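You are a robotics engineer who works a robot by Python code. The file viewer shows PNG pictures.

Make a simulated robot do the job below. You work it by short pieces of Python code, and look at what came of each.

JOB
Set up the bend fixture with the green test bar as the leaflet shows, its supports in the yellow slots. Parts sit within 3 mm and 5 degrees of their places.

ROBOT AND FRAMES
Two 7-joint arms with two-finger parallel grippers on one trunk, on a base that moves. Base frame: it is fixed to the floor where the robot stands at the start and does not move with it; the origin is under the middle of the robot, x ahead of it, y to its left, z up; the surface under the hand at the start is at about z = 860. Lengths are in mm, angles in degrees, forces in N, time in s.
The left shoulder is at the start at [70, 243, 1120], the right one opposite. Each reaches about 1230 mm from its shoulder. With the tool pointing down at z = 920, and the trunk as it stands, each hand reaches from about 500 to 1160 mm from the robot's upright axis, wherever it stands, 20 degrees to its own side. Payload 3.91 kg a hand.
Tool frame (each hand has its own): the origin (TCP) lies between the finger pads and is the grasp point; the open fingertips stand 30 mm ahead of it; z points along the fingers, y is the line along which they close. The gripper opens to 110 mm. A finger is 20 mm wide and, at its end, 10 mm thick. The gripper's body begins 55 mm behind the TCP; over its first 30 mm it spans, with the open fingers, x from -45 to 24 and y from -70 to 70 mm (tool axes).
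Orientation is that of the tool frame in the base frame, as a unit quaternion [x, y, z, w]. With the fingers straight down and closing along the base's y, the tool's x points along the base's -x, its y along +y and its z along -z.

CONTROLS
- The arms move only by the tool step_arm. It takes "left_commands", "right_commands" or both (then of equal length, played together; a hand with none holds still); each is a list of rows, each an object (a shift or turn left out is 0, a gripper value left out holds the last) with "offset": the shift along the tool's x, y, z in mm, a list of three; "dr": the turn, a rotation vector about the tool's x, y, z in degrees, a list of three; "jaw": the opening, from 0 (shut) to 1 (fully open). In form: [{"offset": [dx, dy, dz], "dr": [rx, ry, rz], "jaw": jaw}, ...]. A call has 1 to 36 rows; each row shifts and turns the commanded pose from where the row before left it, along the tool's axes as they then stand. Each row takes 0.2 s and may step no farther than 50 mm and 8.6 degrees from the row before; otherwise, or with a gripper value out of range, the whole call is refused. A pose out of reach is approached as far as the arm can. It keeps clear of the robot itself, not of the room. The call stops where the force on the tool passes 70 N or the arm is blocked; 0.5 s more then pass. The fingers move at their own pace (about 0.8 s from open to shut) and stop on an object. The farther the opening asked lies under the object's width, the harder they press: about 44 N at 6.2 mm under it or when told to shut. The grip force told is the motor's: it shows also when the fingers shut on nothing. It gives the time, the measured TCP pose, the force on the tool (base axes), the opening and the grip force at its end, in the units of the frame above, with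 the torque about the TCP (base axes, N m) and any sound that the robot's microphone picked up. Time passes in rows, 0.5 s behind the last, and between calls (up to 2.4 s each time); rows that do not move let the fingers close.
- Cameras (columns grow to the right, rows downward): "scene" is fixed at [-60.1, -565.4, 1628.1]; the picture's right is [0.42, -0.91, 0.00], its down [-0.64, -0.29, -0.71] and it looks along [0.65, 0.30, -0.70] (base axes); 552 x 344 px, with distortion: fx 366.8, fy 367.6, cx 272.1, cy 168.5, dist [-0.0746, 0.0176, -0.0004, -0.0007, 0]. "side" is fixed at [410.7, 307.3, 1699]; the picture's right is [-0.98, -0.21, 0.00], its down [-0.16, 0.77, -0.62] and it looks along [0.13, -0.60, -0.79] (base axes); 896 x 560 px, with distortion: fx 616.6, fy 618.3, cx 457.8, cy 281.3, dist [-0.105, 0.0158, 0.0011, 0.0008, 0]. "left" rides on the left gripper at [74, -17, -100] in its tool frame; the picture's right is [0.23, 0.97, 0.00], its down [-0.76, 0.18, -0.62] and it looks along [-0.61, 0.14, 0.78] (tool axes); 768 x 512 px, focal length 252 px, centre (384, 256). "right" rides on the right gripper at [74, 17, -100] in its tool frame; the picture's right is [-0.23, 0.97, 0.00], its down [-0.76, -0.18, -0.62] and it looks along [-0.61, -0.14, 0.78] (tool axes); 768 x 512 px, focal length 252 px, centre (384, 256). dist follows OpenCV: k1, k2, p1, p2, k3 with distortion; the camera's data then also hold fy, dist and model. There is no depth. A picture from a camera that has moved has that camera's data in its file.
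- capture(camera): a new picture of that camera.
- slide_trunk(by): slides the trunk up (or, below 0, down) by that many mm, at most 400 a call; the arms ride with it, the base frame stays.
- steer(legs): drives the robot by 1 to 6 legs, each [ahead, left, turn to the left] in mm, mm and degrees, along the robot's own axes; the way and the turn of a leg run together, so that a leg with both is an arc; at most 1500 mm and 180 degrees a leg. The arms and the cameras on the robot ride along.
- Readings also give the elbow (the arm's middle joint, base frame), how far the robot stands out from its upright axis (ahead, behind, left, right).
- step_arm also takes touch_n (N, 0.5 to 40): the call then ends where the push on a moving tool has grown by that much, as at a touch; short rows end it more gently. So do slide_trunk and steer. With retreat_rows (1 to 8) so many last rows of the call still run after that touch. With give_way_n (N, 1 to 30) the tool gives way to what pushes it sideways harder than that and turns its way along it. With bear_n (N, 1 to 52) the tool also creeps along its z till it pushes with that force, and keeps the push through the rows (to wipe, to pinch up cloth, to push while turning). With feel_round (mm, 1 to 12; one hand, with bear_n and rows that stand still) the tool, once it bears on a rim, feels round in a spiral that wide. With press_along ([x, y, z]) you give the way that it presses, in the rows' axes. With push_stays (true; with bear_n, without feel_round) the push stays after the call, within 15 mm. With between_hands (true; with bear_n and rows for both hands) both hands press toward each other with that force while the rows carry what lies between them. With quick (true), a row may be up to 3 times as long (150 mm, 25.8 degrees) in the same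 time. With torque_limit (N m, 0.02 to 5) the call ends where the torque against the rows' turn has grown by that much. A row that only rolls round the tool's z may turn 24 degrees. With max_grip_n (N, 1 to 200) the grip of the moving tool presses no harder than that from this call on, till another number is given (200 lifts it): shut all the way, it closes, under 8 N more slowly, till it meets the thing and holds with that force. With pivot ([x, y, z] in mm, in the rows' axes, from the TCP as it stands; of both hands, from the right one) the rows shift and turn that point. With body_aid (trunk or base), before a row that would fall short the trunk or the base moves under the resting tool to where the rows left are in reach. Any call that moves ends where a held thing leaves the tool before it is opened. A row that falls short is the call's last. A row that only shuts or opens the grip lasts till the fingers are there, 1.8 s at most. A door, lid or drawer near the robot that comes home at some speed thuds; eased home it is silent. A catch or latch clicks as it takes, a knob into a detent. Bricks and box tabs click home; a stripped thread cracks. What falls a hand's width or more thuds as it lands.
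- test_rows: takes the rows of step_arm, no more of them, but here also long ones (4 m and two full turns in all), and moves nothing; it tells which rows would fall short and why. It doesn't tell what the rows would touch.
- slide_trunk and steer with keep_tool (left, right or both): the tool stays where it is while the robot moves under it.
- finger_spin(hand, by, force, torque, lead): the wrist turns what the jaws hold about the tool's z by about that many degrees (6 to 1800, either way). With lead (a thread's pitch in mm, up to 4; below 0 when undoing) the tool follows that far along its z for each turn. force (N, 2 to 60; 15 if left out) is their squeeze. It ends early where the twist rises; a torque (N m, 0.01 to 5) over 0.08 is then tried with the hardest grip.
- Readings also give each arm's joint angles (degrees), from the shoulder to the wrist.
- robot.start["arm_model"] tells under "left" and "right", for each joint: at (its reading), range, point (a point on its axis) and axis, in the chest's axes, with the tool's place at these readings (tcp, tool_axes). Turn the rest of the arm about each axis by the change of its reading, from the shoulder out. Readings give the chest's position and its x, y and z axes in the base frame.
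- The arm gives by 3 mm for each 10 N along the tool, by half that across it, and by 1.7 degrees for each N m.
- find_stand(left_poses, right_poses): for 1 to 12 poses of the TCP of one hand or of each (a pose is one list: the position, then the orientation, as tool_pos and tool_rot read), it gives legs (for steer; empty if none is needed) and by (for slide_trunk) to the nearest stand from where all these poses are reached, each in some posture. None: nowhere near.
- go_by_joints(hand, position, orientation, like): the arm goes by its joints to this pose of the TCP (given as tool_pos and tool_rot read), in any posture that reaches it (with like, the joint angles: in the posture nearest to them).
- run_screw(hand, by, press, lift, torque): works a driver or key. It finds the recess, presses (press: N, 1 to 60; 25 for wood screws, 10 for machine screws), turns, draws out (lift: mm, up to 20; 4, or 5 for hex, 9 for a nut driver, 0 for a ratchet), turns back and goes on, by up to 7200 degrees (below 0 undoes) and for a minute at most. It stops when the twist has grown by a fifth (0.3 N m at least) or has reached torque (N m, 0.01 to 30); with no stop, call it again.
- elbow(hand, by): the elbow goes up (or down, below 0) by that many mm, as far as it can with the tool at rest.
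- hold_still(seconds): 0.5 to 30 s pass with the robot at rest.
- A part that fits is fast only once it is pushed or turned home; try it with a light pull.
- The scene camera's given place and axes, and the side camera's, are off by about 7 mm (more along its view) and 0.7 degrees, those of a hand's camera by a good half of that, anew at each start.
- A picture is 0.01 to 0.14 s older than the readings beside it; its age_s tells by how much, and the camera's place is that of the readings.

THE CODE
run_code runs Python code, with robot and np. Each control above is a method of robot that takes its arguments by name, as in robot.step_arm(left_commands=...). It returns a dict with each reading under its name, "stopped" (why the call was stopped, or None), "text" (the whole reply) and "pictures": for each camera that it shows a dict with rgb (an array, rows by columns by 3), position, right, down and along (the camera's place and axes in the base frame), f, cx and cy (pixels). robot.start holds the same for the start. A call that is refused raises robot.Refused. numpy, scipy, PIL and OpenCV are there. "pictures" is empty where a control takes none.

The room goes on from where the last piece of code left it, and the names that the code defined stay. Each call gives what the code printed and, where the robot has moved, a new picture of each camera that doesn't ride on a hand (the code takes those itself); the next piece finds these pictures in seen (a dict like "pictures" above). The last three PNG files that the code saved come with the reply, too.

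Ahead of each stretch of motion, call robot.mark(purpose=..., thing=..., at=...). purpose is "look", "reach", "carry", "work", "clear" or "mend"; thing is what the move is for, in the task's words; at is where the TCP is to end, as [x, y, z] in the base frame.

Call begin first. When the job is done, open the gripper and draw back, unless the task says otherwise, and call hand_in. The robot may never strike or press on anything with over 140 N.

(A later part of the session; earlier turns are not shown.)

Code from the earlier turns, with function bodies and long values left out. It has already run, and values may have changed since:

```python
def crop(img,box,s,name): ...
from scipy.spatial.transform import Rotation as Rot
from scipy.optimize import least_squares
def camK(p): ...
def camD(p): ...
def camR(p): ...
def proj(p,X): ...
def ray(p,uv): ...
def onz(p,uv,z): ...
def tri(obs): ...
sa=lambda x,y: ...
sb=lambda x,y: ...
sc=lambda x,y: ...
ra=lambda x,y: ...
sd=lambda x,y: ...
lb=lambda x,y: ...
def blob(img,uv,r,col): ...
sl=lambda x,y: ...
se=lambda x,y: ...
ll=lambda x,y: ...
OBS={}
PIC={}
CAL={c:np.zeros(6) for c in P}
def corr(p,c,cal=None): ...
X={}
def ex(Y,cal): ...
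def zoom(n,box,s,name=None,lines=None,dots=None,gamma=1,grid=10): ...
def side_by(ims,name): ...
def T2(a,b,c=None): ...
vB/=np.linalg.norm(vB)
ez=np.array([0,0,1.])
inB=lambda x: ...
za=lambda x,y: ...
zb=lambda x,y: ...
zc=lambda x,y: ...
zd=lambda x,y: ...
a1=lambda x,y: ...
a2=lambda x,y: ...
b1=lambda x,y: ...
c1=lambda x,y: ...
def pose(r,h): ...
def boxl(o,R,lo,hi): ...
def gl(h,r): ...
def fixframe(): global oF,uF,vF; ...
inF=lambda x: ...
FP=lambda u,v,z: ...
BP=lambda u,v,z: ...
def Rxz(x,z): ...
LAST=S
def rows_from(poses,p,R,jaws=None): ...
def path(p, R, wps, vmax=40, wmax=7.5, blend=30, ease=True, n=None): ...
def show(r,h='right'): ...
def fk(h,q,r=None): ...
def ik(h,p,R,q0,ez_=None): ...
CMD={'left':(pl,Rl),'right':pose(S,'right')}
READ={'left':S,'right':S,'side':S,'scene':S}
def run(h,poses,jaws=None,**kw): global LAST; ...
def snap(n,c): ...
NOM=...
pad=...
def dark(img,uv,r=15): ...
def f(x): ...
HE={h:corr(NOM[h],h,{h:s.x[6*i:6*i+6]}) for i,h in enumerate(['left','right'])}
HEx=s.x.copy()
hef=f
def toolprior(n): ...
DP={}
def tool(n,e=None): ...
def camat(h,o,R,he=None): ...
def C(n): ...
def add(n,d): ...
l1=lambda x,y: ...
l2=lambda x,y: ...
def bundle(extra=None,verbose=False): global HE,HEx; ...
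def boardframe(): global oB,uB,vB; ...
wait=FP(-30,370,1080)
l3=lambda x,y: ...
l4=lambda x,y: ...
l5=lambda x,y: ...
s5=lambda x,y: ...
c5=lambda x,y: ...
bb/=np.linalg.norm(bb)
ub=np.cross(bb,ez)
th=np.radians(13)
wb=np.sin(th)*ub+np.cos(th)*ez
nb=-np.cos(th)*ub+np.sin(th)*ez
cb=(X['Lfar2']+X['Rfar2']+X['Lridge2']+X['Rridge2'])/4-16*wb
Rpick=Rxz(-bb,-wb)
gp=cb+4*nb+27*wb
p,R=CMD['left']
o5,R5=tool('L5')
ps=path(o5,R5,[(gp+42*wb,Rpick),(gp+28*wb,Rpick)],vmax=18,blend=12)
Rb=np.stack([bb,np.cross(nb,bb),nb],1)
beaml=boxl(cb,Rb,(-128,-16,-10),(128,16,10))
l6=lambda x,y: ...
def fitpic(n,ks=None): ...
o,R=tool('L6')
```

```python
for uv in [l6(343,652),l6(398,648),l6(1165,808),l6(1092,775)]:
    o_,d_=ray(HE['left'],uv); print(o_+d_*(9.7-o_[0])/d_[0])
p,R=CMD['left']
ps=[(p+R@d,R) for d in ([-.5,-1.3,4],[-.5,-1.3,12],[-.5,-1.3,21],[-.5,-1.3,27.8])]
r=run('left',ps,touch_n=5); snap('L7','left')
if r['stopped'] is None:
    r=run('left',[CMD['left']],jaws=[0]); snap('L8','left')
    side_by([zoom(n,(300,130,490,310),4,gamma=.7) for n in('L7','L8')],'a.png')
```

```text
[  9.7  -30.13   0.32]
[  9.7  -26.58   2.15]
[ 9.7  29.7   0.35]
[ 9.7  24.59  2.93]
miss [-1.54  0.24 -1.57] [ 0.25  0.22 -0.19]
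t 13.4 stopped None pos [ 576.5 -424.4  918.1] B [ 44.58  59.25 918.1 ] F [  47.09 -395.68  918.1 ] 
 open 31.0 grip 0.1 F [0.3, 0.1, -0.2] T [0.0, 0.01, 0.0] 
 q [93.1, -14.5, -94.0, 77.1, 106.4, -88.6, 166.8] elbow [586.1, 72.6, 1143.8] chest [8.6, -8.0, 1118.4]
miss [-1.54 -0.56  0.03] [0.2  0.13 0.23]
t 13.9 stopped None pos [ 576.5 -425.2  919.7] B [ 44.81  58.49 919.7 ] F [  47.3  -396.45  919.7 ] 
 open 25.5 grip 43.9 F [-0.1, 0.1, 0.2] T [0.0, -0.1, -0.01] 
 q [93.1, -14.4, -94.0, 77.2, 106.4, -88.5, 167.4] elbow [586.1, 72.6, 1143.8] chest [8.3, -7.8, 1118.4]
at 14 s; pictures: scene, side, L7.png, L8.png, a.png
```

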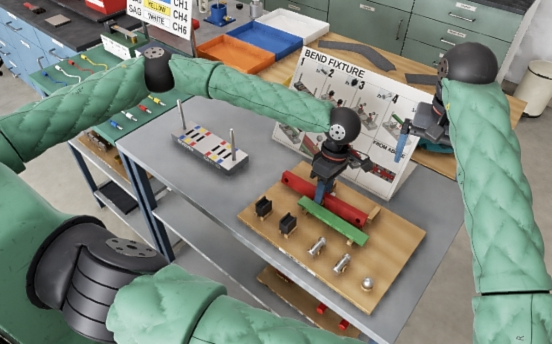

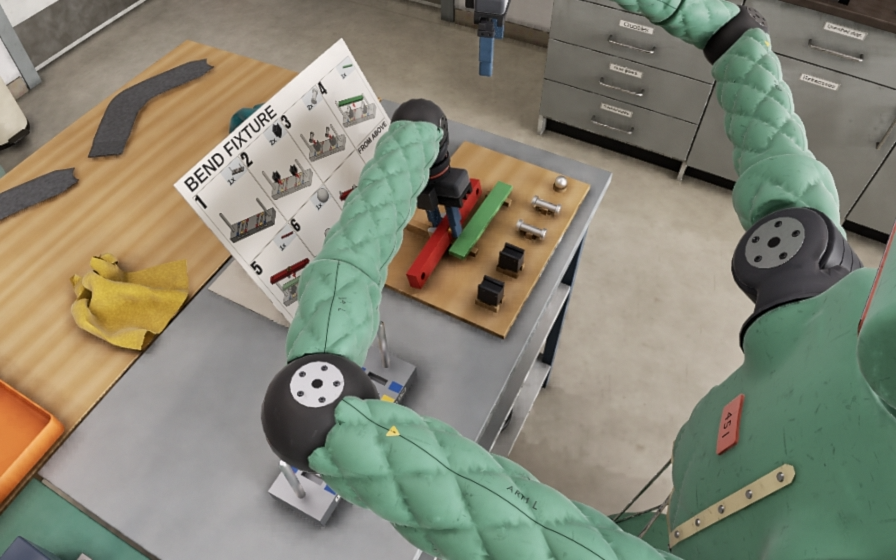

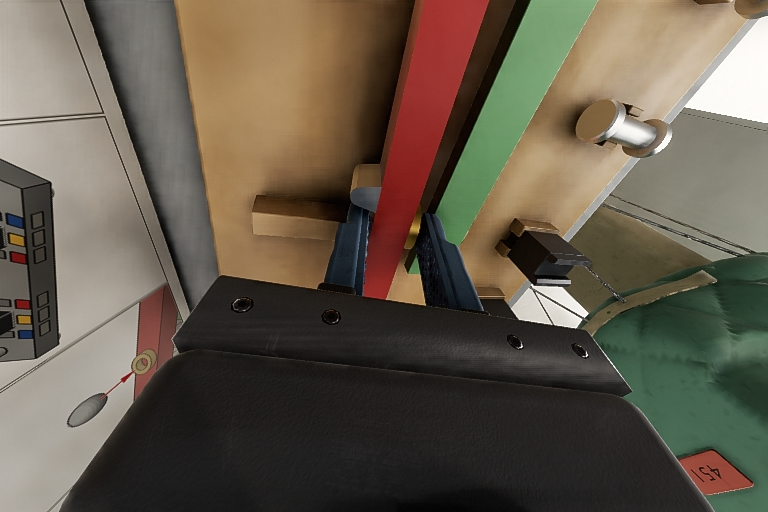

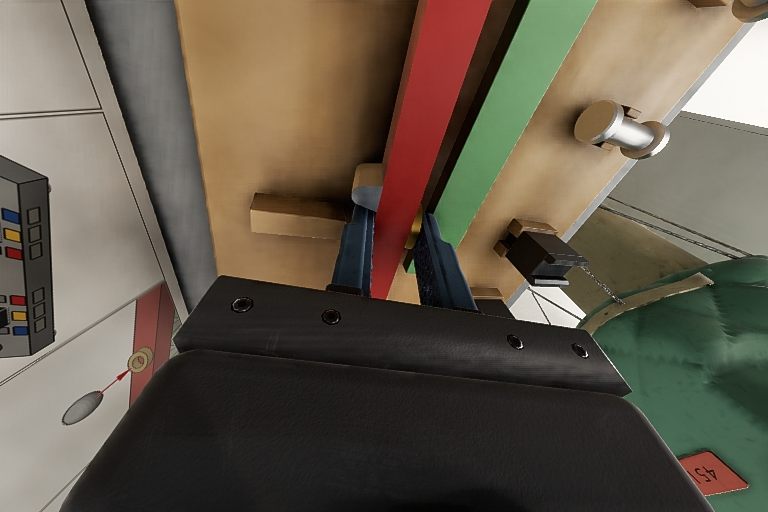

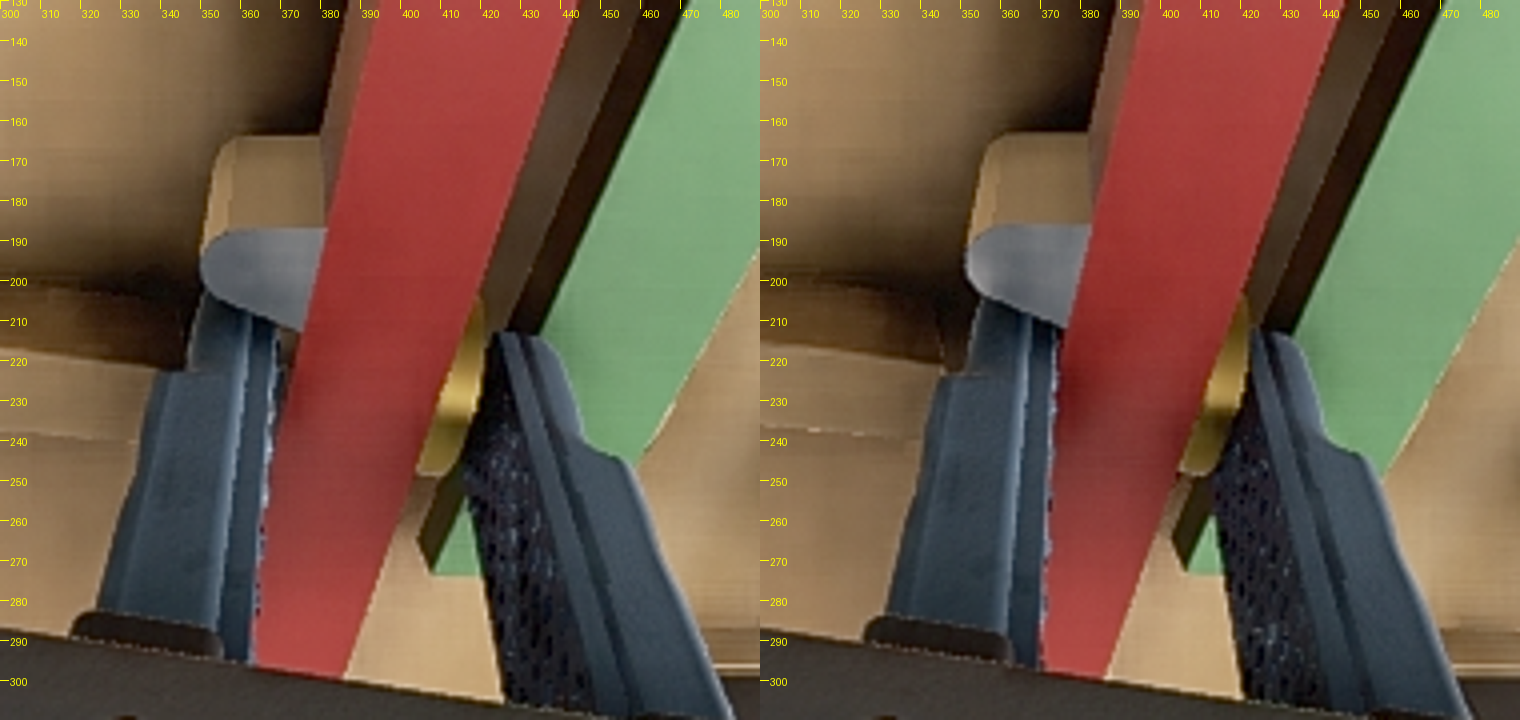

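```python
p,R=CMD['left']
robot.mark(purpose='carry',thing='red loading beam',at=wait.tolist())
ps=[(p+R@[0,0,-d],R) for d in (2,5,9,13,17,20)]
r=run('left',ps); snap('L9','left')
side_by([zoom(n,(300,130,490,310),4,gamma=.7) for n in('L8','L9')],'a.png')
```

```text
miss [-1.51  0.81 -0.25] [0.3  0.21 0.29]
t 15.7 stopped None pos [ 580.9 -424.9  938.9] B [ 48.95  60.01 938.9 ] F [  51.47 -395.01  938.9 ] 
 open 26.0 grip 44.1 F [0.4, -0.3, -3.5] T [-0.04, -0.02, 0.0] 
 q [94.0, -14.4, -92.9, 76.6, 107.1, -89.8, 167.1] elbow [584.2, 71.7, 1152.5] chest [8.8, -8.1, 1118.4]
at 16 s; pictures: scene, side, L9.png, a.png
```

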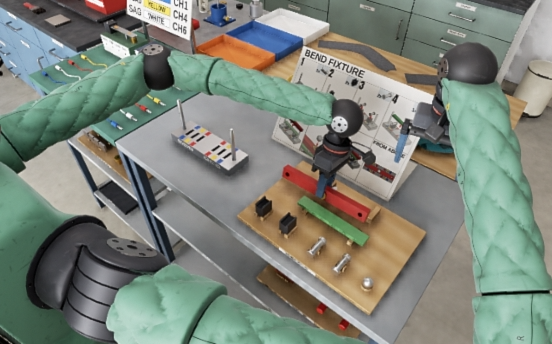

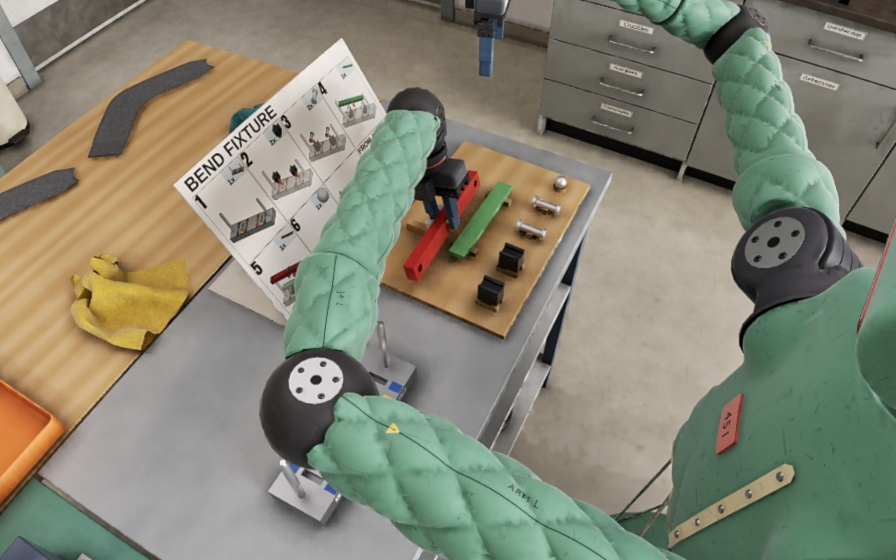

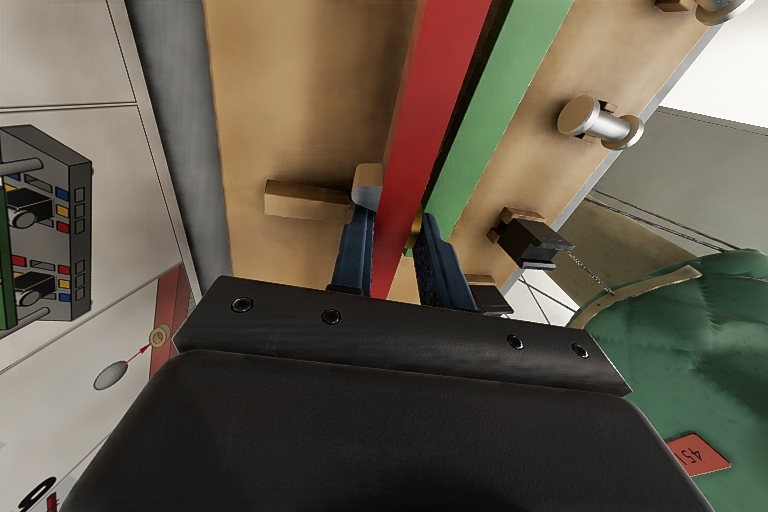

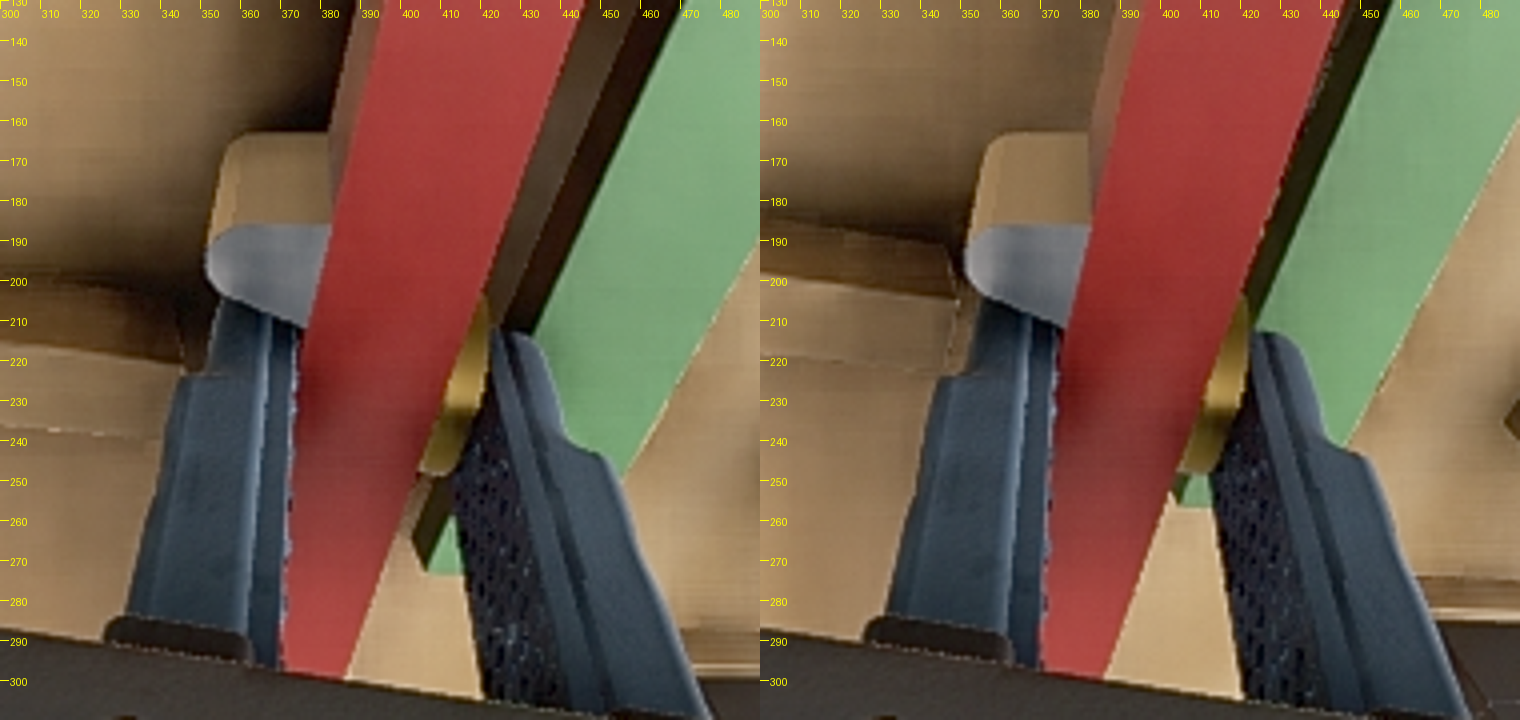

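```python
p,R=CMD['left']; RLev=Rxz(vF,uF); wait=FP(-30,350,1085)
n=36
pp=path(p,R,[(BP(80,110,1115),R),(FP(30,70,1175),R),(wait,R)],blend=120,n=n)
w=np.clip(np.minimum((np.arange(n)-1)/4,(n-np.arange(n))/4),0,1); ss=np.cumsum(w)/w.sum()
Rrel=Rot.from_matrix(RLev@(R@Rot.from_euler('z',180,degrees=True).as_matrix()).T).as_rotvec()
carry=[(a[0],Rot.from_rotvec(Rrel*s).as_matrix()@R@Rot.from_euler('z',180*s,degrees=True).as_matrix()) for a,s in zip(pp,ss)]
rw=rows_from(carry,p,R); print(max(np.linalg.norm(a['offset']) for a in rw),max(np.linalg.norm(a['dr']) for a in rw))
t=robot.test_rows(left_commands=rw)['text']; print(t)
nl=np.cross(X['lBR']-X['lBL'],X['lTL']-X['lBL']); nl/=np.linalg.norm(nl)
dp=[];dl=[]
for a,b in carry:
    for x in np.linspace(-128,128,17):
        y=a+b@[x,0,26]
        for k in('pL','pR'): d=y-X[k]; d[2]=max(d[2],0); dp.append(np.linalg.norm(d))
        if inB(y)[1]<400: dl.append((y-X['lBL'])@nl)
print('posts',min(dp),'leaflet',min(dl),max(dl))
if 'every row' in t and min(dp)>55 and min(np.abs(dl))>70:
    robot.mark(purpose='carry',thing='red loading beam',at=wait.tolist())
    r=run('left',carry); snap('L10','left')
```

```text
27.93888616745902 6.728563648095287
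every row is in reach
posts 57.91119122248899 leaflet 131.0022053853114 280.18503552250036
miss [-1.38  2.02  1.2 ] [-0.06 -0.05  0.1 ]
t 23.3 stopped None pos [ 696.4  317.4 1086.2] B [ -48.41  804.9  1086.2 ] F [ -31.86  351.59 1086.2 ] 
 open 26.0 grip 44.2 F [-0.2, 0.1, -4.9] T [0.05, 0.12, -0.02] 
 q [108.0, 78.4, -113.8, 136.6, -9.9, -43.0, 10.4] elbow [209.0, 764.8, 1152.0] chest [6.7, -0.3, 1118.1]
at 23 s; pictures: scene, side, L10.png
```

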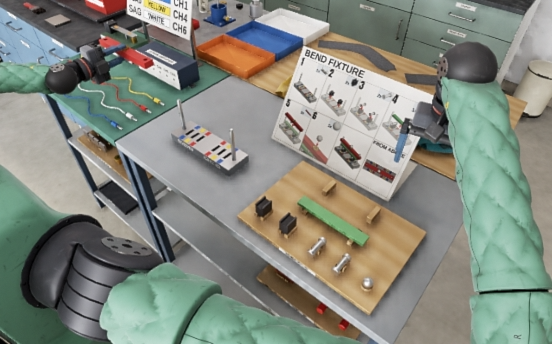

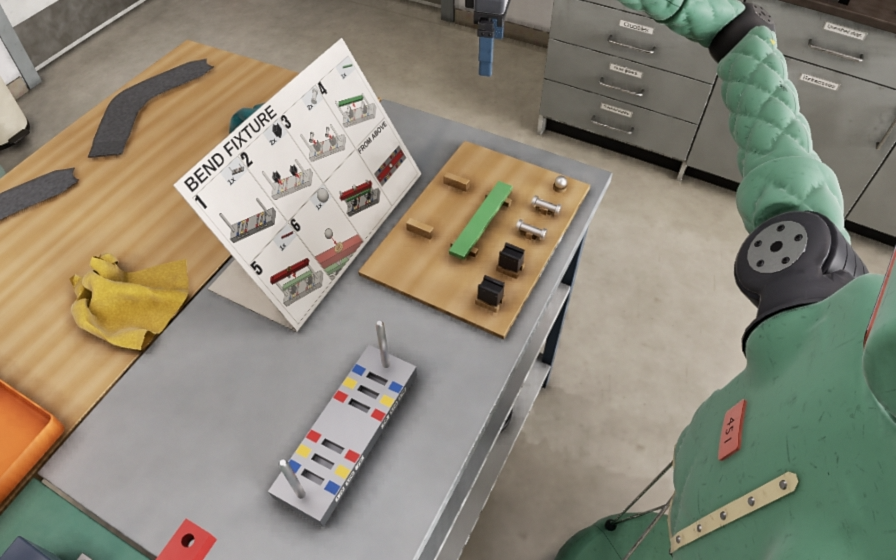

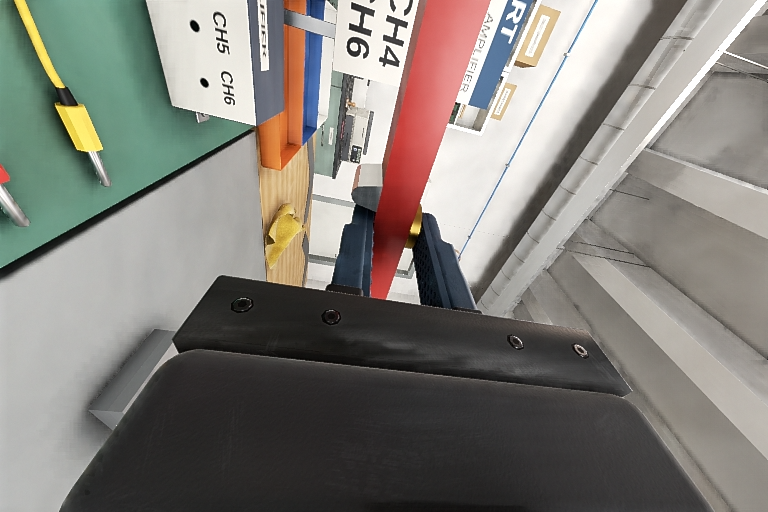

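```python
for c in('side','scene'): PIC[c+'10']=(seen[c],c); READ[c+'10']=LAST
s2=np.mean([X['s2'+k] for k in('Lf','Rf','Ln','Rn')],0); s1=np.mean([X['s1'+k] for k in('Lf','Rf','Ln','Rn')],0); print(inB(s1),inB(s2))
RB=Rxz(vB,-ez); RF=Rxz(vF,-ez)
CMD['right']=(np.array([539.6,-635.2,1149.6]),CMD['right'][1])
robot.mark(purpose='reach',thing='support',at=(s2+10*ez).tolist())
ps=path(*CMD['right'],[(s2+105*ez,RB),(s2+46*ez,RB)],blend=50)
r=run('right',ps,jaws=np.linspace(1,52/110,len(ps)+1)[1:]); snap('R1','right')
zoom('R1',(280,100,490,310),6,'a.png',gamma=.6,dots=[X[k] for k in X if k[0]=='s'])
```

```text
[-89.59 149.89 920.9 ] [-89.47  70.01 920.03]
miss [-4.45 -0.02  1.57] [-0.07  0.09  0.35]
t 28.0 stopped None pos [ 446.4 -376.5  967.6] B [-93.73  68.74 967.6 ] F [ -91.02 -383.6   967.6 ] 
 open 52.0 grip 0.1 F [-0.2, 0.4, 0.9] T [-0.02, -0.04, 0.0] 
 q [38.9, 81.7, -29.6, 143.7, -86.3, 100.9, -15.3] elbow [154.3, -775.0, 1063.6] chest [6.5, -0.6, 1117.6]
at 28 s; pictures: scene, side, R1.png, a.png
```

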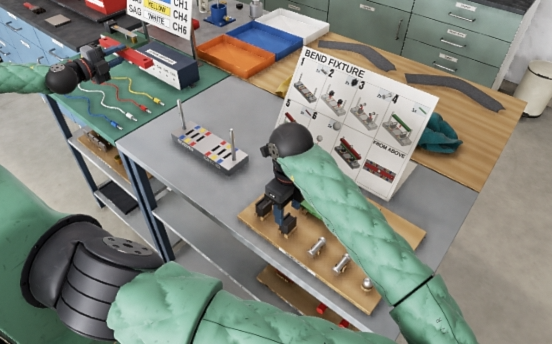

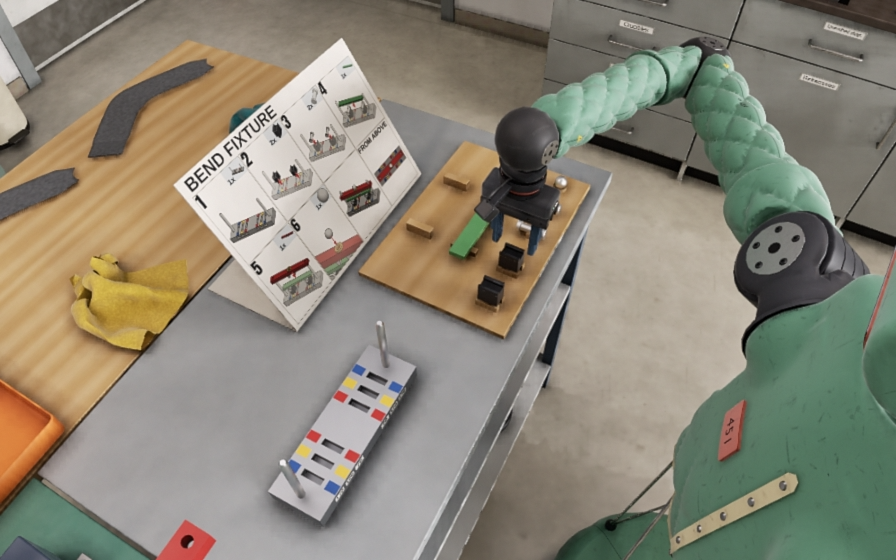

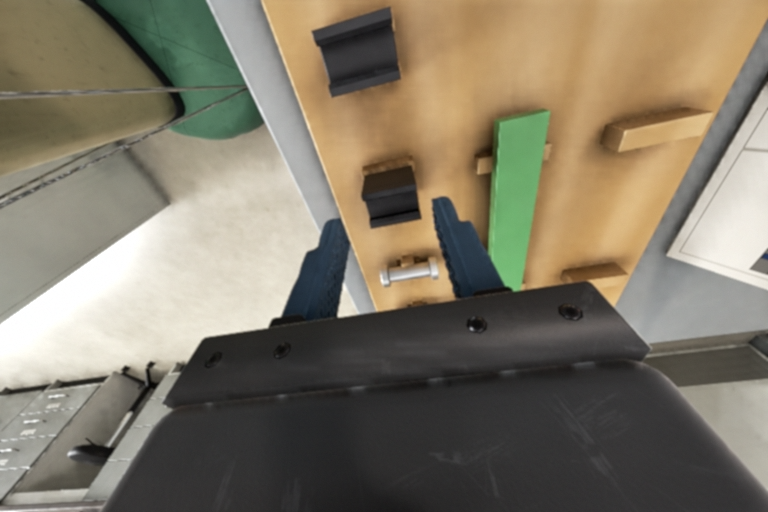

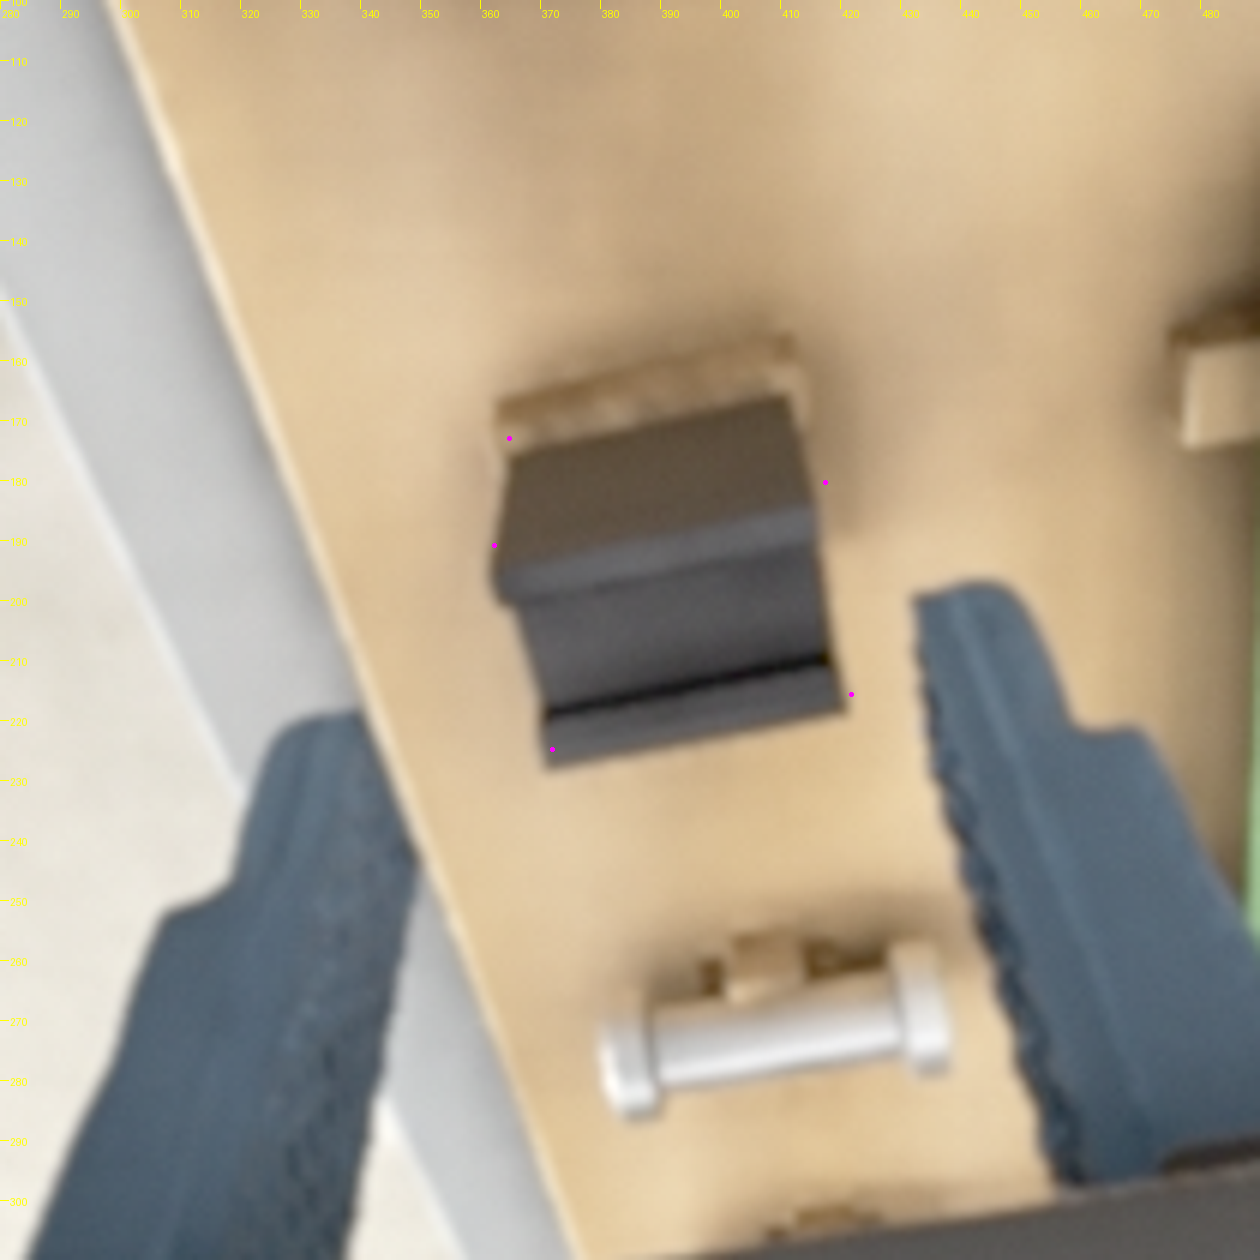

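```python
print(r['text'])
zoom('R1',(295,0,425,110),8,'a.png',gamma=.6,dots=[X[k] for k in X if k[0]=='s'])
zoom('R1',(465,95,735,295),5,'b.png',gamma=.8,dots=[X[k] for k in X if k[:4]=='rest' or k[0] in 'gl'])
zoom('L5',(450,195,540,305),11,'c.png',gamma=.55,dots=[X[k] for k in X if k[0]=='s'])
```

```text
time: 28.0
left_tool_pos: [696.6, 316.7, 1085.5]
left_tool_rot: [0.561, 0.429, 0.431, 0.562]
left_ft_force: [0.2, 1.4, -4.6]
left_wrist_torque: [0.05, 0.11, -0.02]
left_opening: 26.0
left_grasp_force: 43.8
left_joint angles: [108.0, 78.4, -113.8, 136.6, -10.0, -43.0, 10.3]
left_elbow: [210.7, 763.5, 1149.8]
right_tool_pos: [446.4, -376.5, 967.6]
right_tool_rot: [0.798, 0.602, -0.001, 0.0]
right_ft_force: [-0.2, 0.4, 0.9]
right_wrist_torque: [-0.02, -0.04, 0.0]
right_opening: 52.0
right_grasp_force: 0.1
right_joint angles: [38.9, 81.7, -29.6, 143.7, -86.3, 100.9, -15.3]
right_elbow: [154.3, -775.0, 1063.6]
right joints allow a turn about the tool's z of: [180.0, -150.0]
trunk travel left (down, up): [-564.0, 376.0]
robot x, y, heading: [-0.1, -2.5, 0.1]
stands out: [728.0, 270.0, 852.0, 863.0]
chest position: [6.5, -0.6, 1117.6]
chest axes: [[1.0, 0.0, -0.0058], [0.0, 1.0, -0.0001], [0.0058, 0.0001, 1.0]]
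at 28 s; pictures: a.png, b.png, c.png
```

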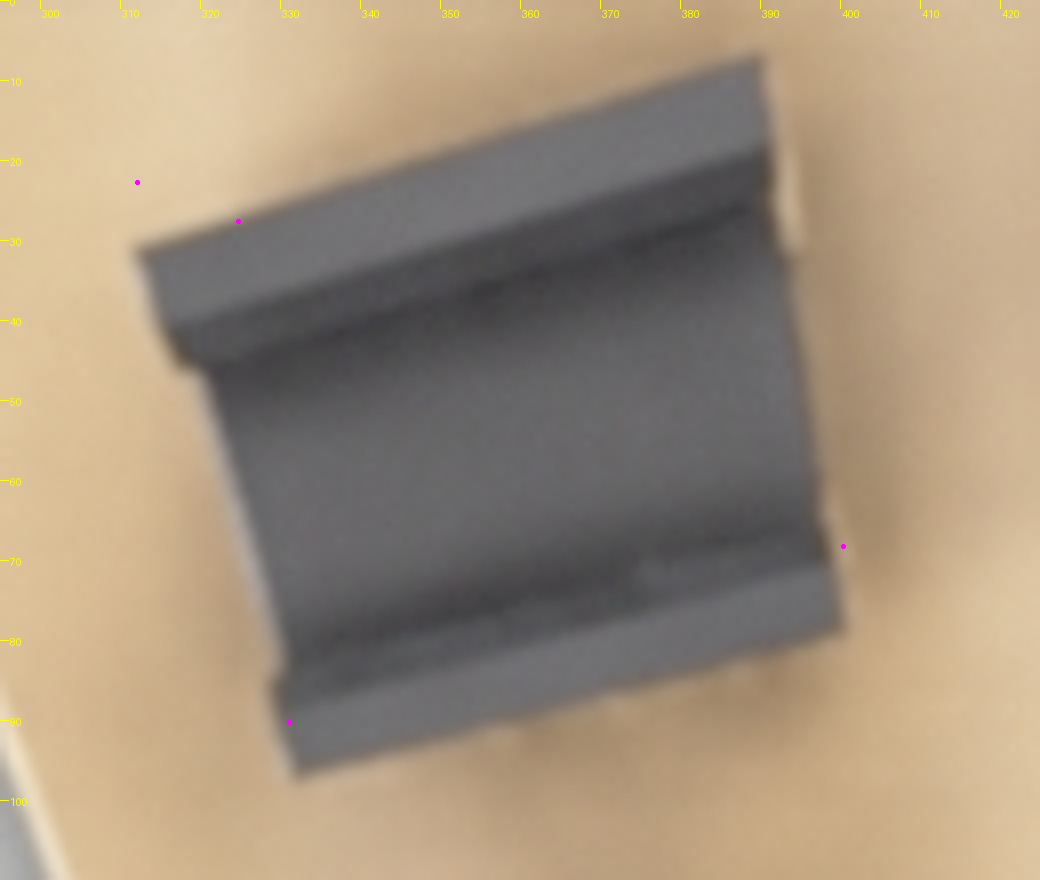

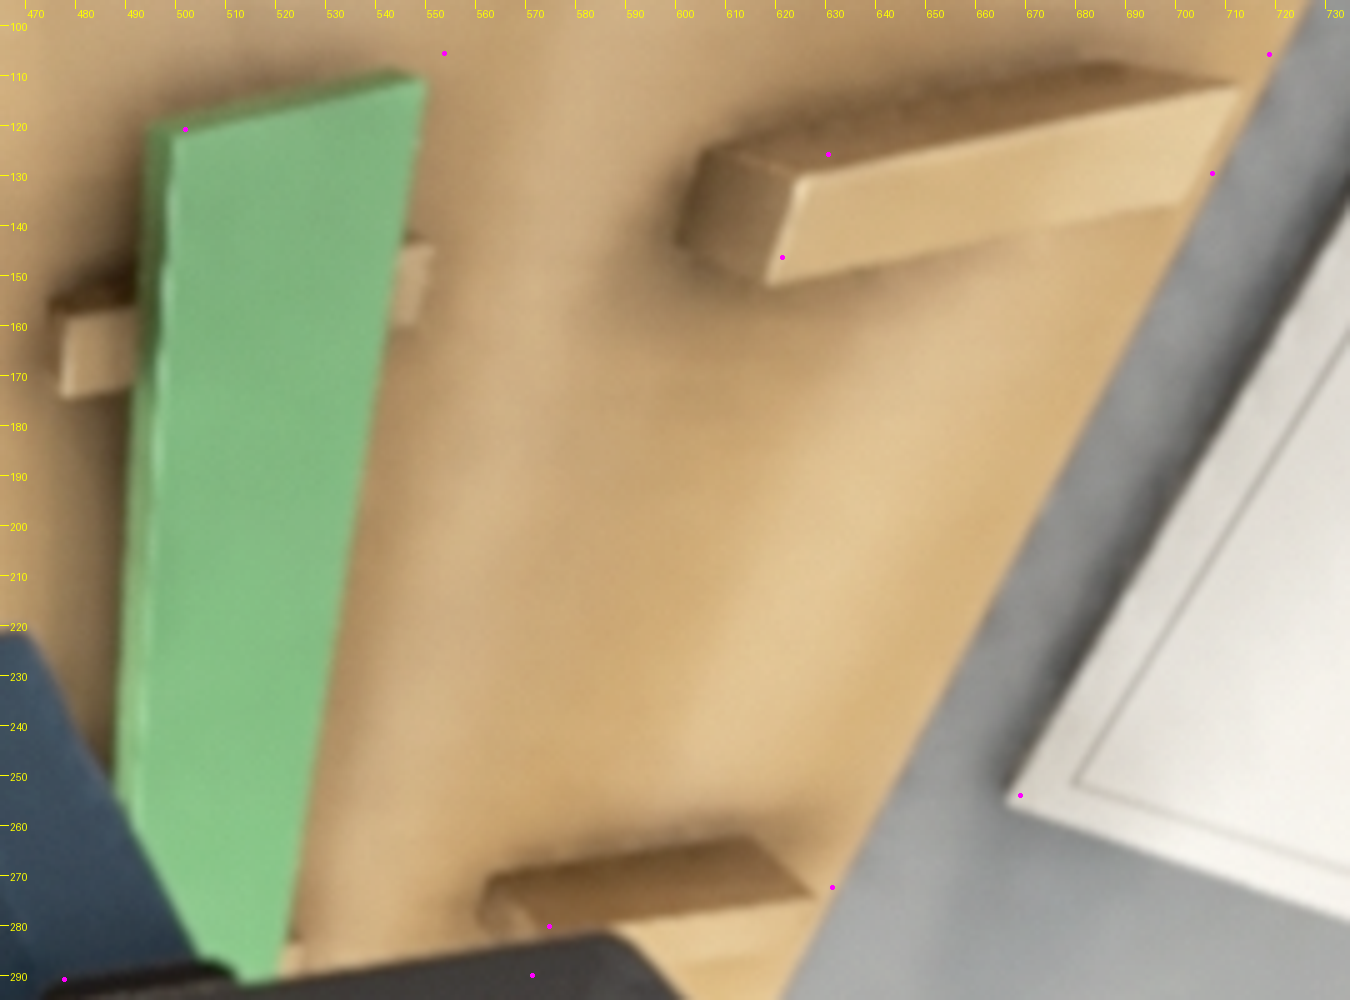

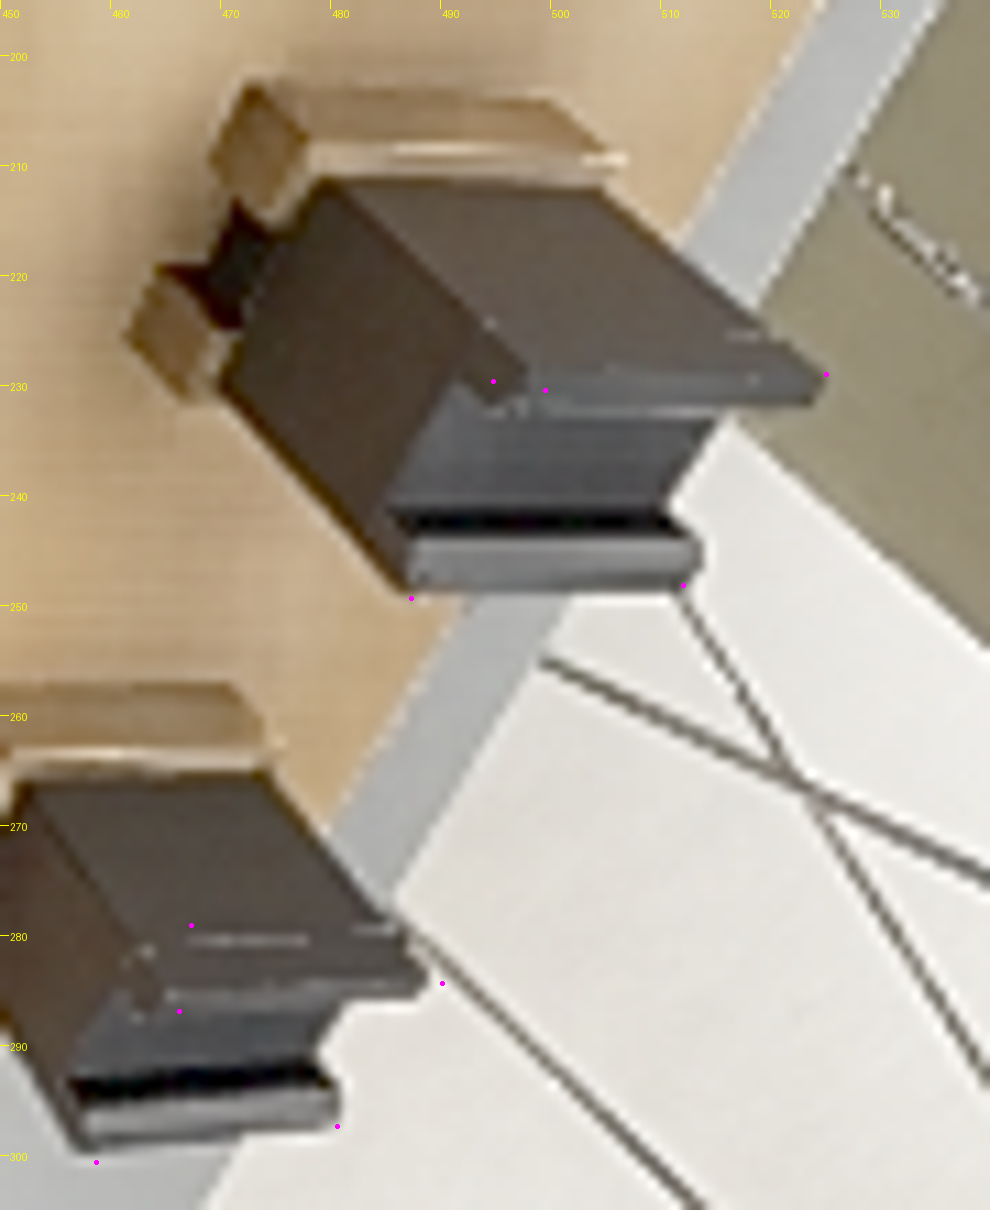

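```python
ra_=lambda x,y:(295+x/8,y/8); rb_=lambda x,y:(465+x/5,95+y/5); rc_=lambda x,y:(280+x/6,100+y/6); lc_=lambda x,y:(450+x/11,195+y/11)
add('R1',{'s1Ln':ra_(132,247),'s1Lf':ra_(764,51),'s1Rf':ra_(848,633),'s1Rn':ra_(296,781),
 's2Ln':rc_(487,574),'s2Lf':rc_(816,505),'s2Rf':rc_(848,713),'s2Rn':rc_(546,772),'s2botLn':rc_(510,458),
 'g1':rb_(428,80),'g2':rb_(175,140),'restL_nL':rb_(797,178),'restL_nR':rb_(764,287),'restL_fL':rb_(1243,86),'restL_fR':rb_(1180,201),'restR_fL':rb_(818,897),'lBR':rb_(1002,803)})
add('L5',{'s2Rf':lc_(531,372),'s2Rn':lc_(828,374),'s2Lf':lc_(399,594),'s2Ln':lc_(686,591),'s1Lf':lc_(76,1153),'s1Ln':lc_(333,1126),'s1Rn':lc_(431,975)})
for k in OBS:
    if k[0]=='s' and len(OBS[k])>=4: OBS[k]=OBS[k][2:]
pad['right']+= [(1,26,rc_(912,596)),(1,-26,rc_(364,711)),(-1,-26,rc_(424,864))]
import inspect
def bundle(extra=None,verbose=False):
    global HEx,HE
    names=[k for k in OBS if len(OBS[k])>=2]; byp={}
    for i,k in enumerate(names):
        for n,uv in OBS[k]: byp.setdefault(n,[]).append((i,uv))
    hp=[n for n in byp if PIC[n][1] in HE]; pri={n:toolprior(n) for n in hp}
    x0=np.concatenate([CAL['scene'],CAL['side'],HEx]+[DP.get(n,np.zeros(6)) for n in hp]+[tri([(C(n),uv) for n,uv in OBS[k]])[0] for k in names]); m=31+6*len(hp)
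    def f(x):
        cal={'scene':x[:6],'side':x[6:12]}; he={h:corr(NOM[h],h,{h:x[12+6*i:18+6*i]}) for i,h in enumerate(['left','right'])}
        Y=x[m:].reshape(-1,3); r=[hef(x[12:31])]+[cal[c]/[5,5,8,.5,.5,.5] for c in cal]
        for n,l in byp.items():
            c=PIC[n][1]
            if n in hp:
                e=x[31+6*hp.index(n):][:6]; r.append(e/[1.3,1.3,1.3,.18,.18,.18]); p=camat(c,pri[n][0]+e[:3],Rot.from_rotvec(np.radians(e[3:])).as_matrix()@pri[n][1],he)
            else: p=corr(PIC[n][0],c,cal)
            r.append(((proj(p,Y[[i for i,_ in l]])-np.array([uv for _,uv in l]))/.4).ravel())
        if extra: r.append(np.array(extra(dict(zip(names,Y)),cal)))
        return np.concatenate(r)
    s=least_squares(f,x0,loss='soft_l1',f_scale=2,max_nfev=20); x=s.x
    CAL['scene'],CAL['side'],HEx=x[:6],x[6:12],x[12:31]; HE={h:corr(NOM[h],h,{h:HEx[6*i:6*i+6]}) for i,h in enumerate(['left','right'])}
    for i,n in enumerate(hp): DP[n]=x[31+6*i:37+6*i]
    for k,y in zip(names,x[m:].reshape(-1,3)):
        X[k]=y; e=[(n,np.round(proj(C(n),y)[0]-uv,1).tolist()) for n,uv in OBS[k]]
        if verbose or max(np.abs(a[1]).max() for a in e)>1: print(k,y,e)
    print(CAL['scene'],CAL['side'],HEx); print({n:DP[n] for n in hp})
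bundle(ex); boardframe(); fixframe()
o,R=tool('R1'); print(o,CMD['right'][0])
for k in X:
    if k[0]=='s' or k in('g1','g2','ball'): print(k,inB(X[k]),R.T@(X[k]-o))
print('groove',[inB(onz(C('R1'),ra_(*a),z)) for a,z in [((162,328),921),((772,140),921),((829,562),921),((275,712),921),((178,370),918),((272,680),918)]])
print(inB(tri([(C('R1'),np.array(rc_(543,709))),(C('L5'),np.array(lc_(663,508)))])[0]))
```

```text
lBL [ 770.52 -182.57  865.56] [('side', [-0.0, 0.2]), ('scene', [-0.1, -1.1]), ('left', [0.0, -0.1]), ('right', [-0.1, 0.2]), ('L1', [0.0, -0.2])]
[ 2.04  2.16 -4.25 -0.   -0.04  0.29] [ 1.72 -2.89 -1.2   0.04 -0.46 -0.08] [ -6.7   -0.2   -4.45   0.01  -0.26  -0.4   -2.91  -1.76  -2.39   0.07  -0.22   0.14   9.7   29.71  23.45 -64.13  45.9   25.23   0.86]
{'right': array([-0.02,  1.19, -0.26, -0.1 ,  0.  , -0.04]), 'L1': array([-0.67, -0.36,  0.15,  0.04,  0.11, -0.15]), 'L2': array([-0.23, -0.41, -0.79,  0.08, -0.  ,  0.16]), 'L3': array([ 0.04, -0.28, -0.13, -0.01,  0.  ,  0.01]), 'L6': array([ 0.05,  0.23,  0.64,  0.03, -0.  ,  0.02]), 'R1': array([ 1.39,  1.91,  0.43, -0.04, -0.05,  0.06]), 'left': array([-0.11, -0.13,  0.19, -0.04,  0.01, -0.08]), 'L5': array([-0.12, -1.56, -0.36, -0.03,  0.05,  0.06])}
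board [ 516.86 -469.08  870.89] -16.32020081978924
fixture [634.94 -30.44 890.02] -15.249890014560119 [32.12 60.1 ] 0.58935066700883
[ 447.92 -375.51  968.19] [ 450.85 -376.48  966.03]
ball [ -90.37 -160.24  888.35] [-230.45    0.37   80.49]
g1 [ 15.53  99.33 893.51] [ 28.32 108.18  74.62]
g2 [-13.7   98.56 891.85] [27.77 78.94 76.27]
s1Lf [-71.86 162.72 919.41] [92.28 21.27 48.53]
s1Rf [-71.98 136.95 919.66] [66.51 20.96 48.35]
s1Rn [-107.25  136.89  919.46] [ 66.71 -14.32  48.54]
s1Ln [-107.56  162.7   919.25] [ 92.52 -14.43  48.68]
s2Lf [-72.16  82.3  919.16] [11.86 20.37 49.01]
s2Rf [-72.12  57.01 919.26] [-13.43  20.22  48.98]
s2Rn [-107.51   56.75  919.12] [-13.43 -15.16  49.11]
s2Ln [-107.36   82.4   919.45] [ 12.22 -14.83  48.7 ]
s1botLn [-107.23  162.67  886.08] [ 92.58 -14.11  81.85]
s2botLn [-107.2    81.33  884.67] [ 11.25 -14.68  83.49]
groove [array([-106.9 ,  159.02,  921.  ]), array([-72.19, 159.15, 921.  ]), array([-72.51, 140.62, 921.  ]), array([-107.  ,  140.69,  921.  ]), array([-107.28,  157.31,  918.  ]), array([-107.19,  142.15,  918.  ])]
[-102.98   68.84  921.11]
at 28 s; pictures: none, as the robot has not moved
```

```python
Rzd=lambda a:Rot.from_euler('z',a,degrees=True).as_matrix()
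p,R=CMD['right']; R2=R@Rzd(.35); g=p+R@[.8,2.7,38]
robot.mark(purpose='reach',thing='support',at=g.tolist())
ps=[(p+R@d,R2) for d in ([.4,1.5,7],[.8,2.7,20],[.8,2.7,32],[.8,2.7,38])]
r=run('right',ps+[ps[-1]]*2,jaws=[None]*5+[0]); snap('R2','right')
zoom('R2',(310,160,470,320),7,'a.png',gamma=.55)
```

```text
miss [-3.36  1.26  0.47] [ 0.12  0.23 -0.03]
t 30.3 stopped None pos [ 450.3 -375.2  928.5] B [-90.26  71.39 928.5 ] F [ -87.45 -381.19  928.5 ] 
 open 35.8 grip 44.1 F [-0.8, 0.8, 0.4] T [-0.02, 0.07, -0.01] 
 q [35.1, 82.0, -32.0, 143.5, -91.2, 97.2, -15.6] elbow [150.1, -774.7, 1059.5] chest [6.5, -0.6, 1117.6]
at 30 s; pictures: scene, side, R2.png, a.png
```

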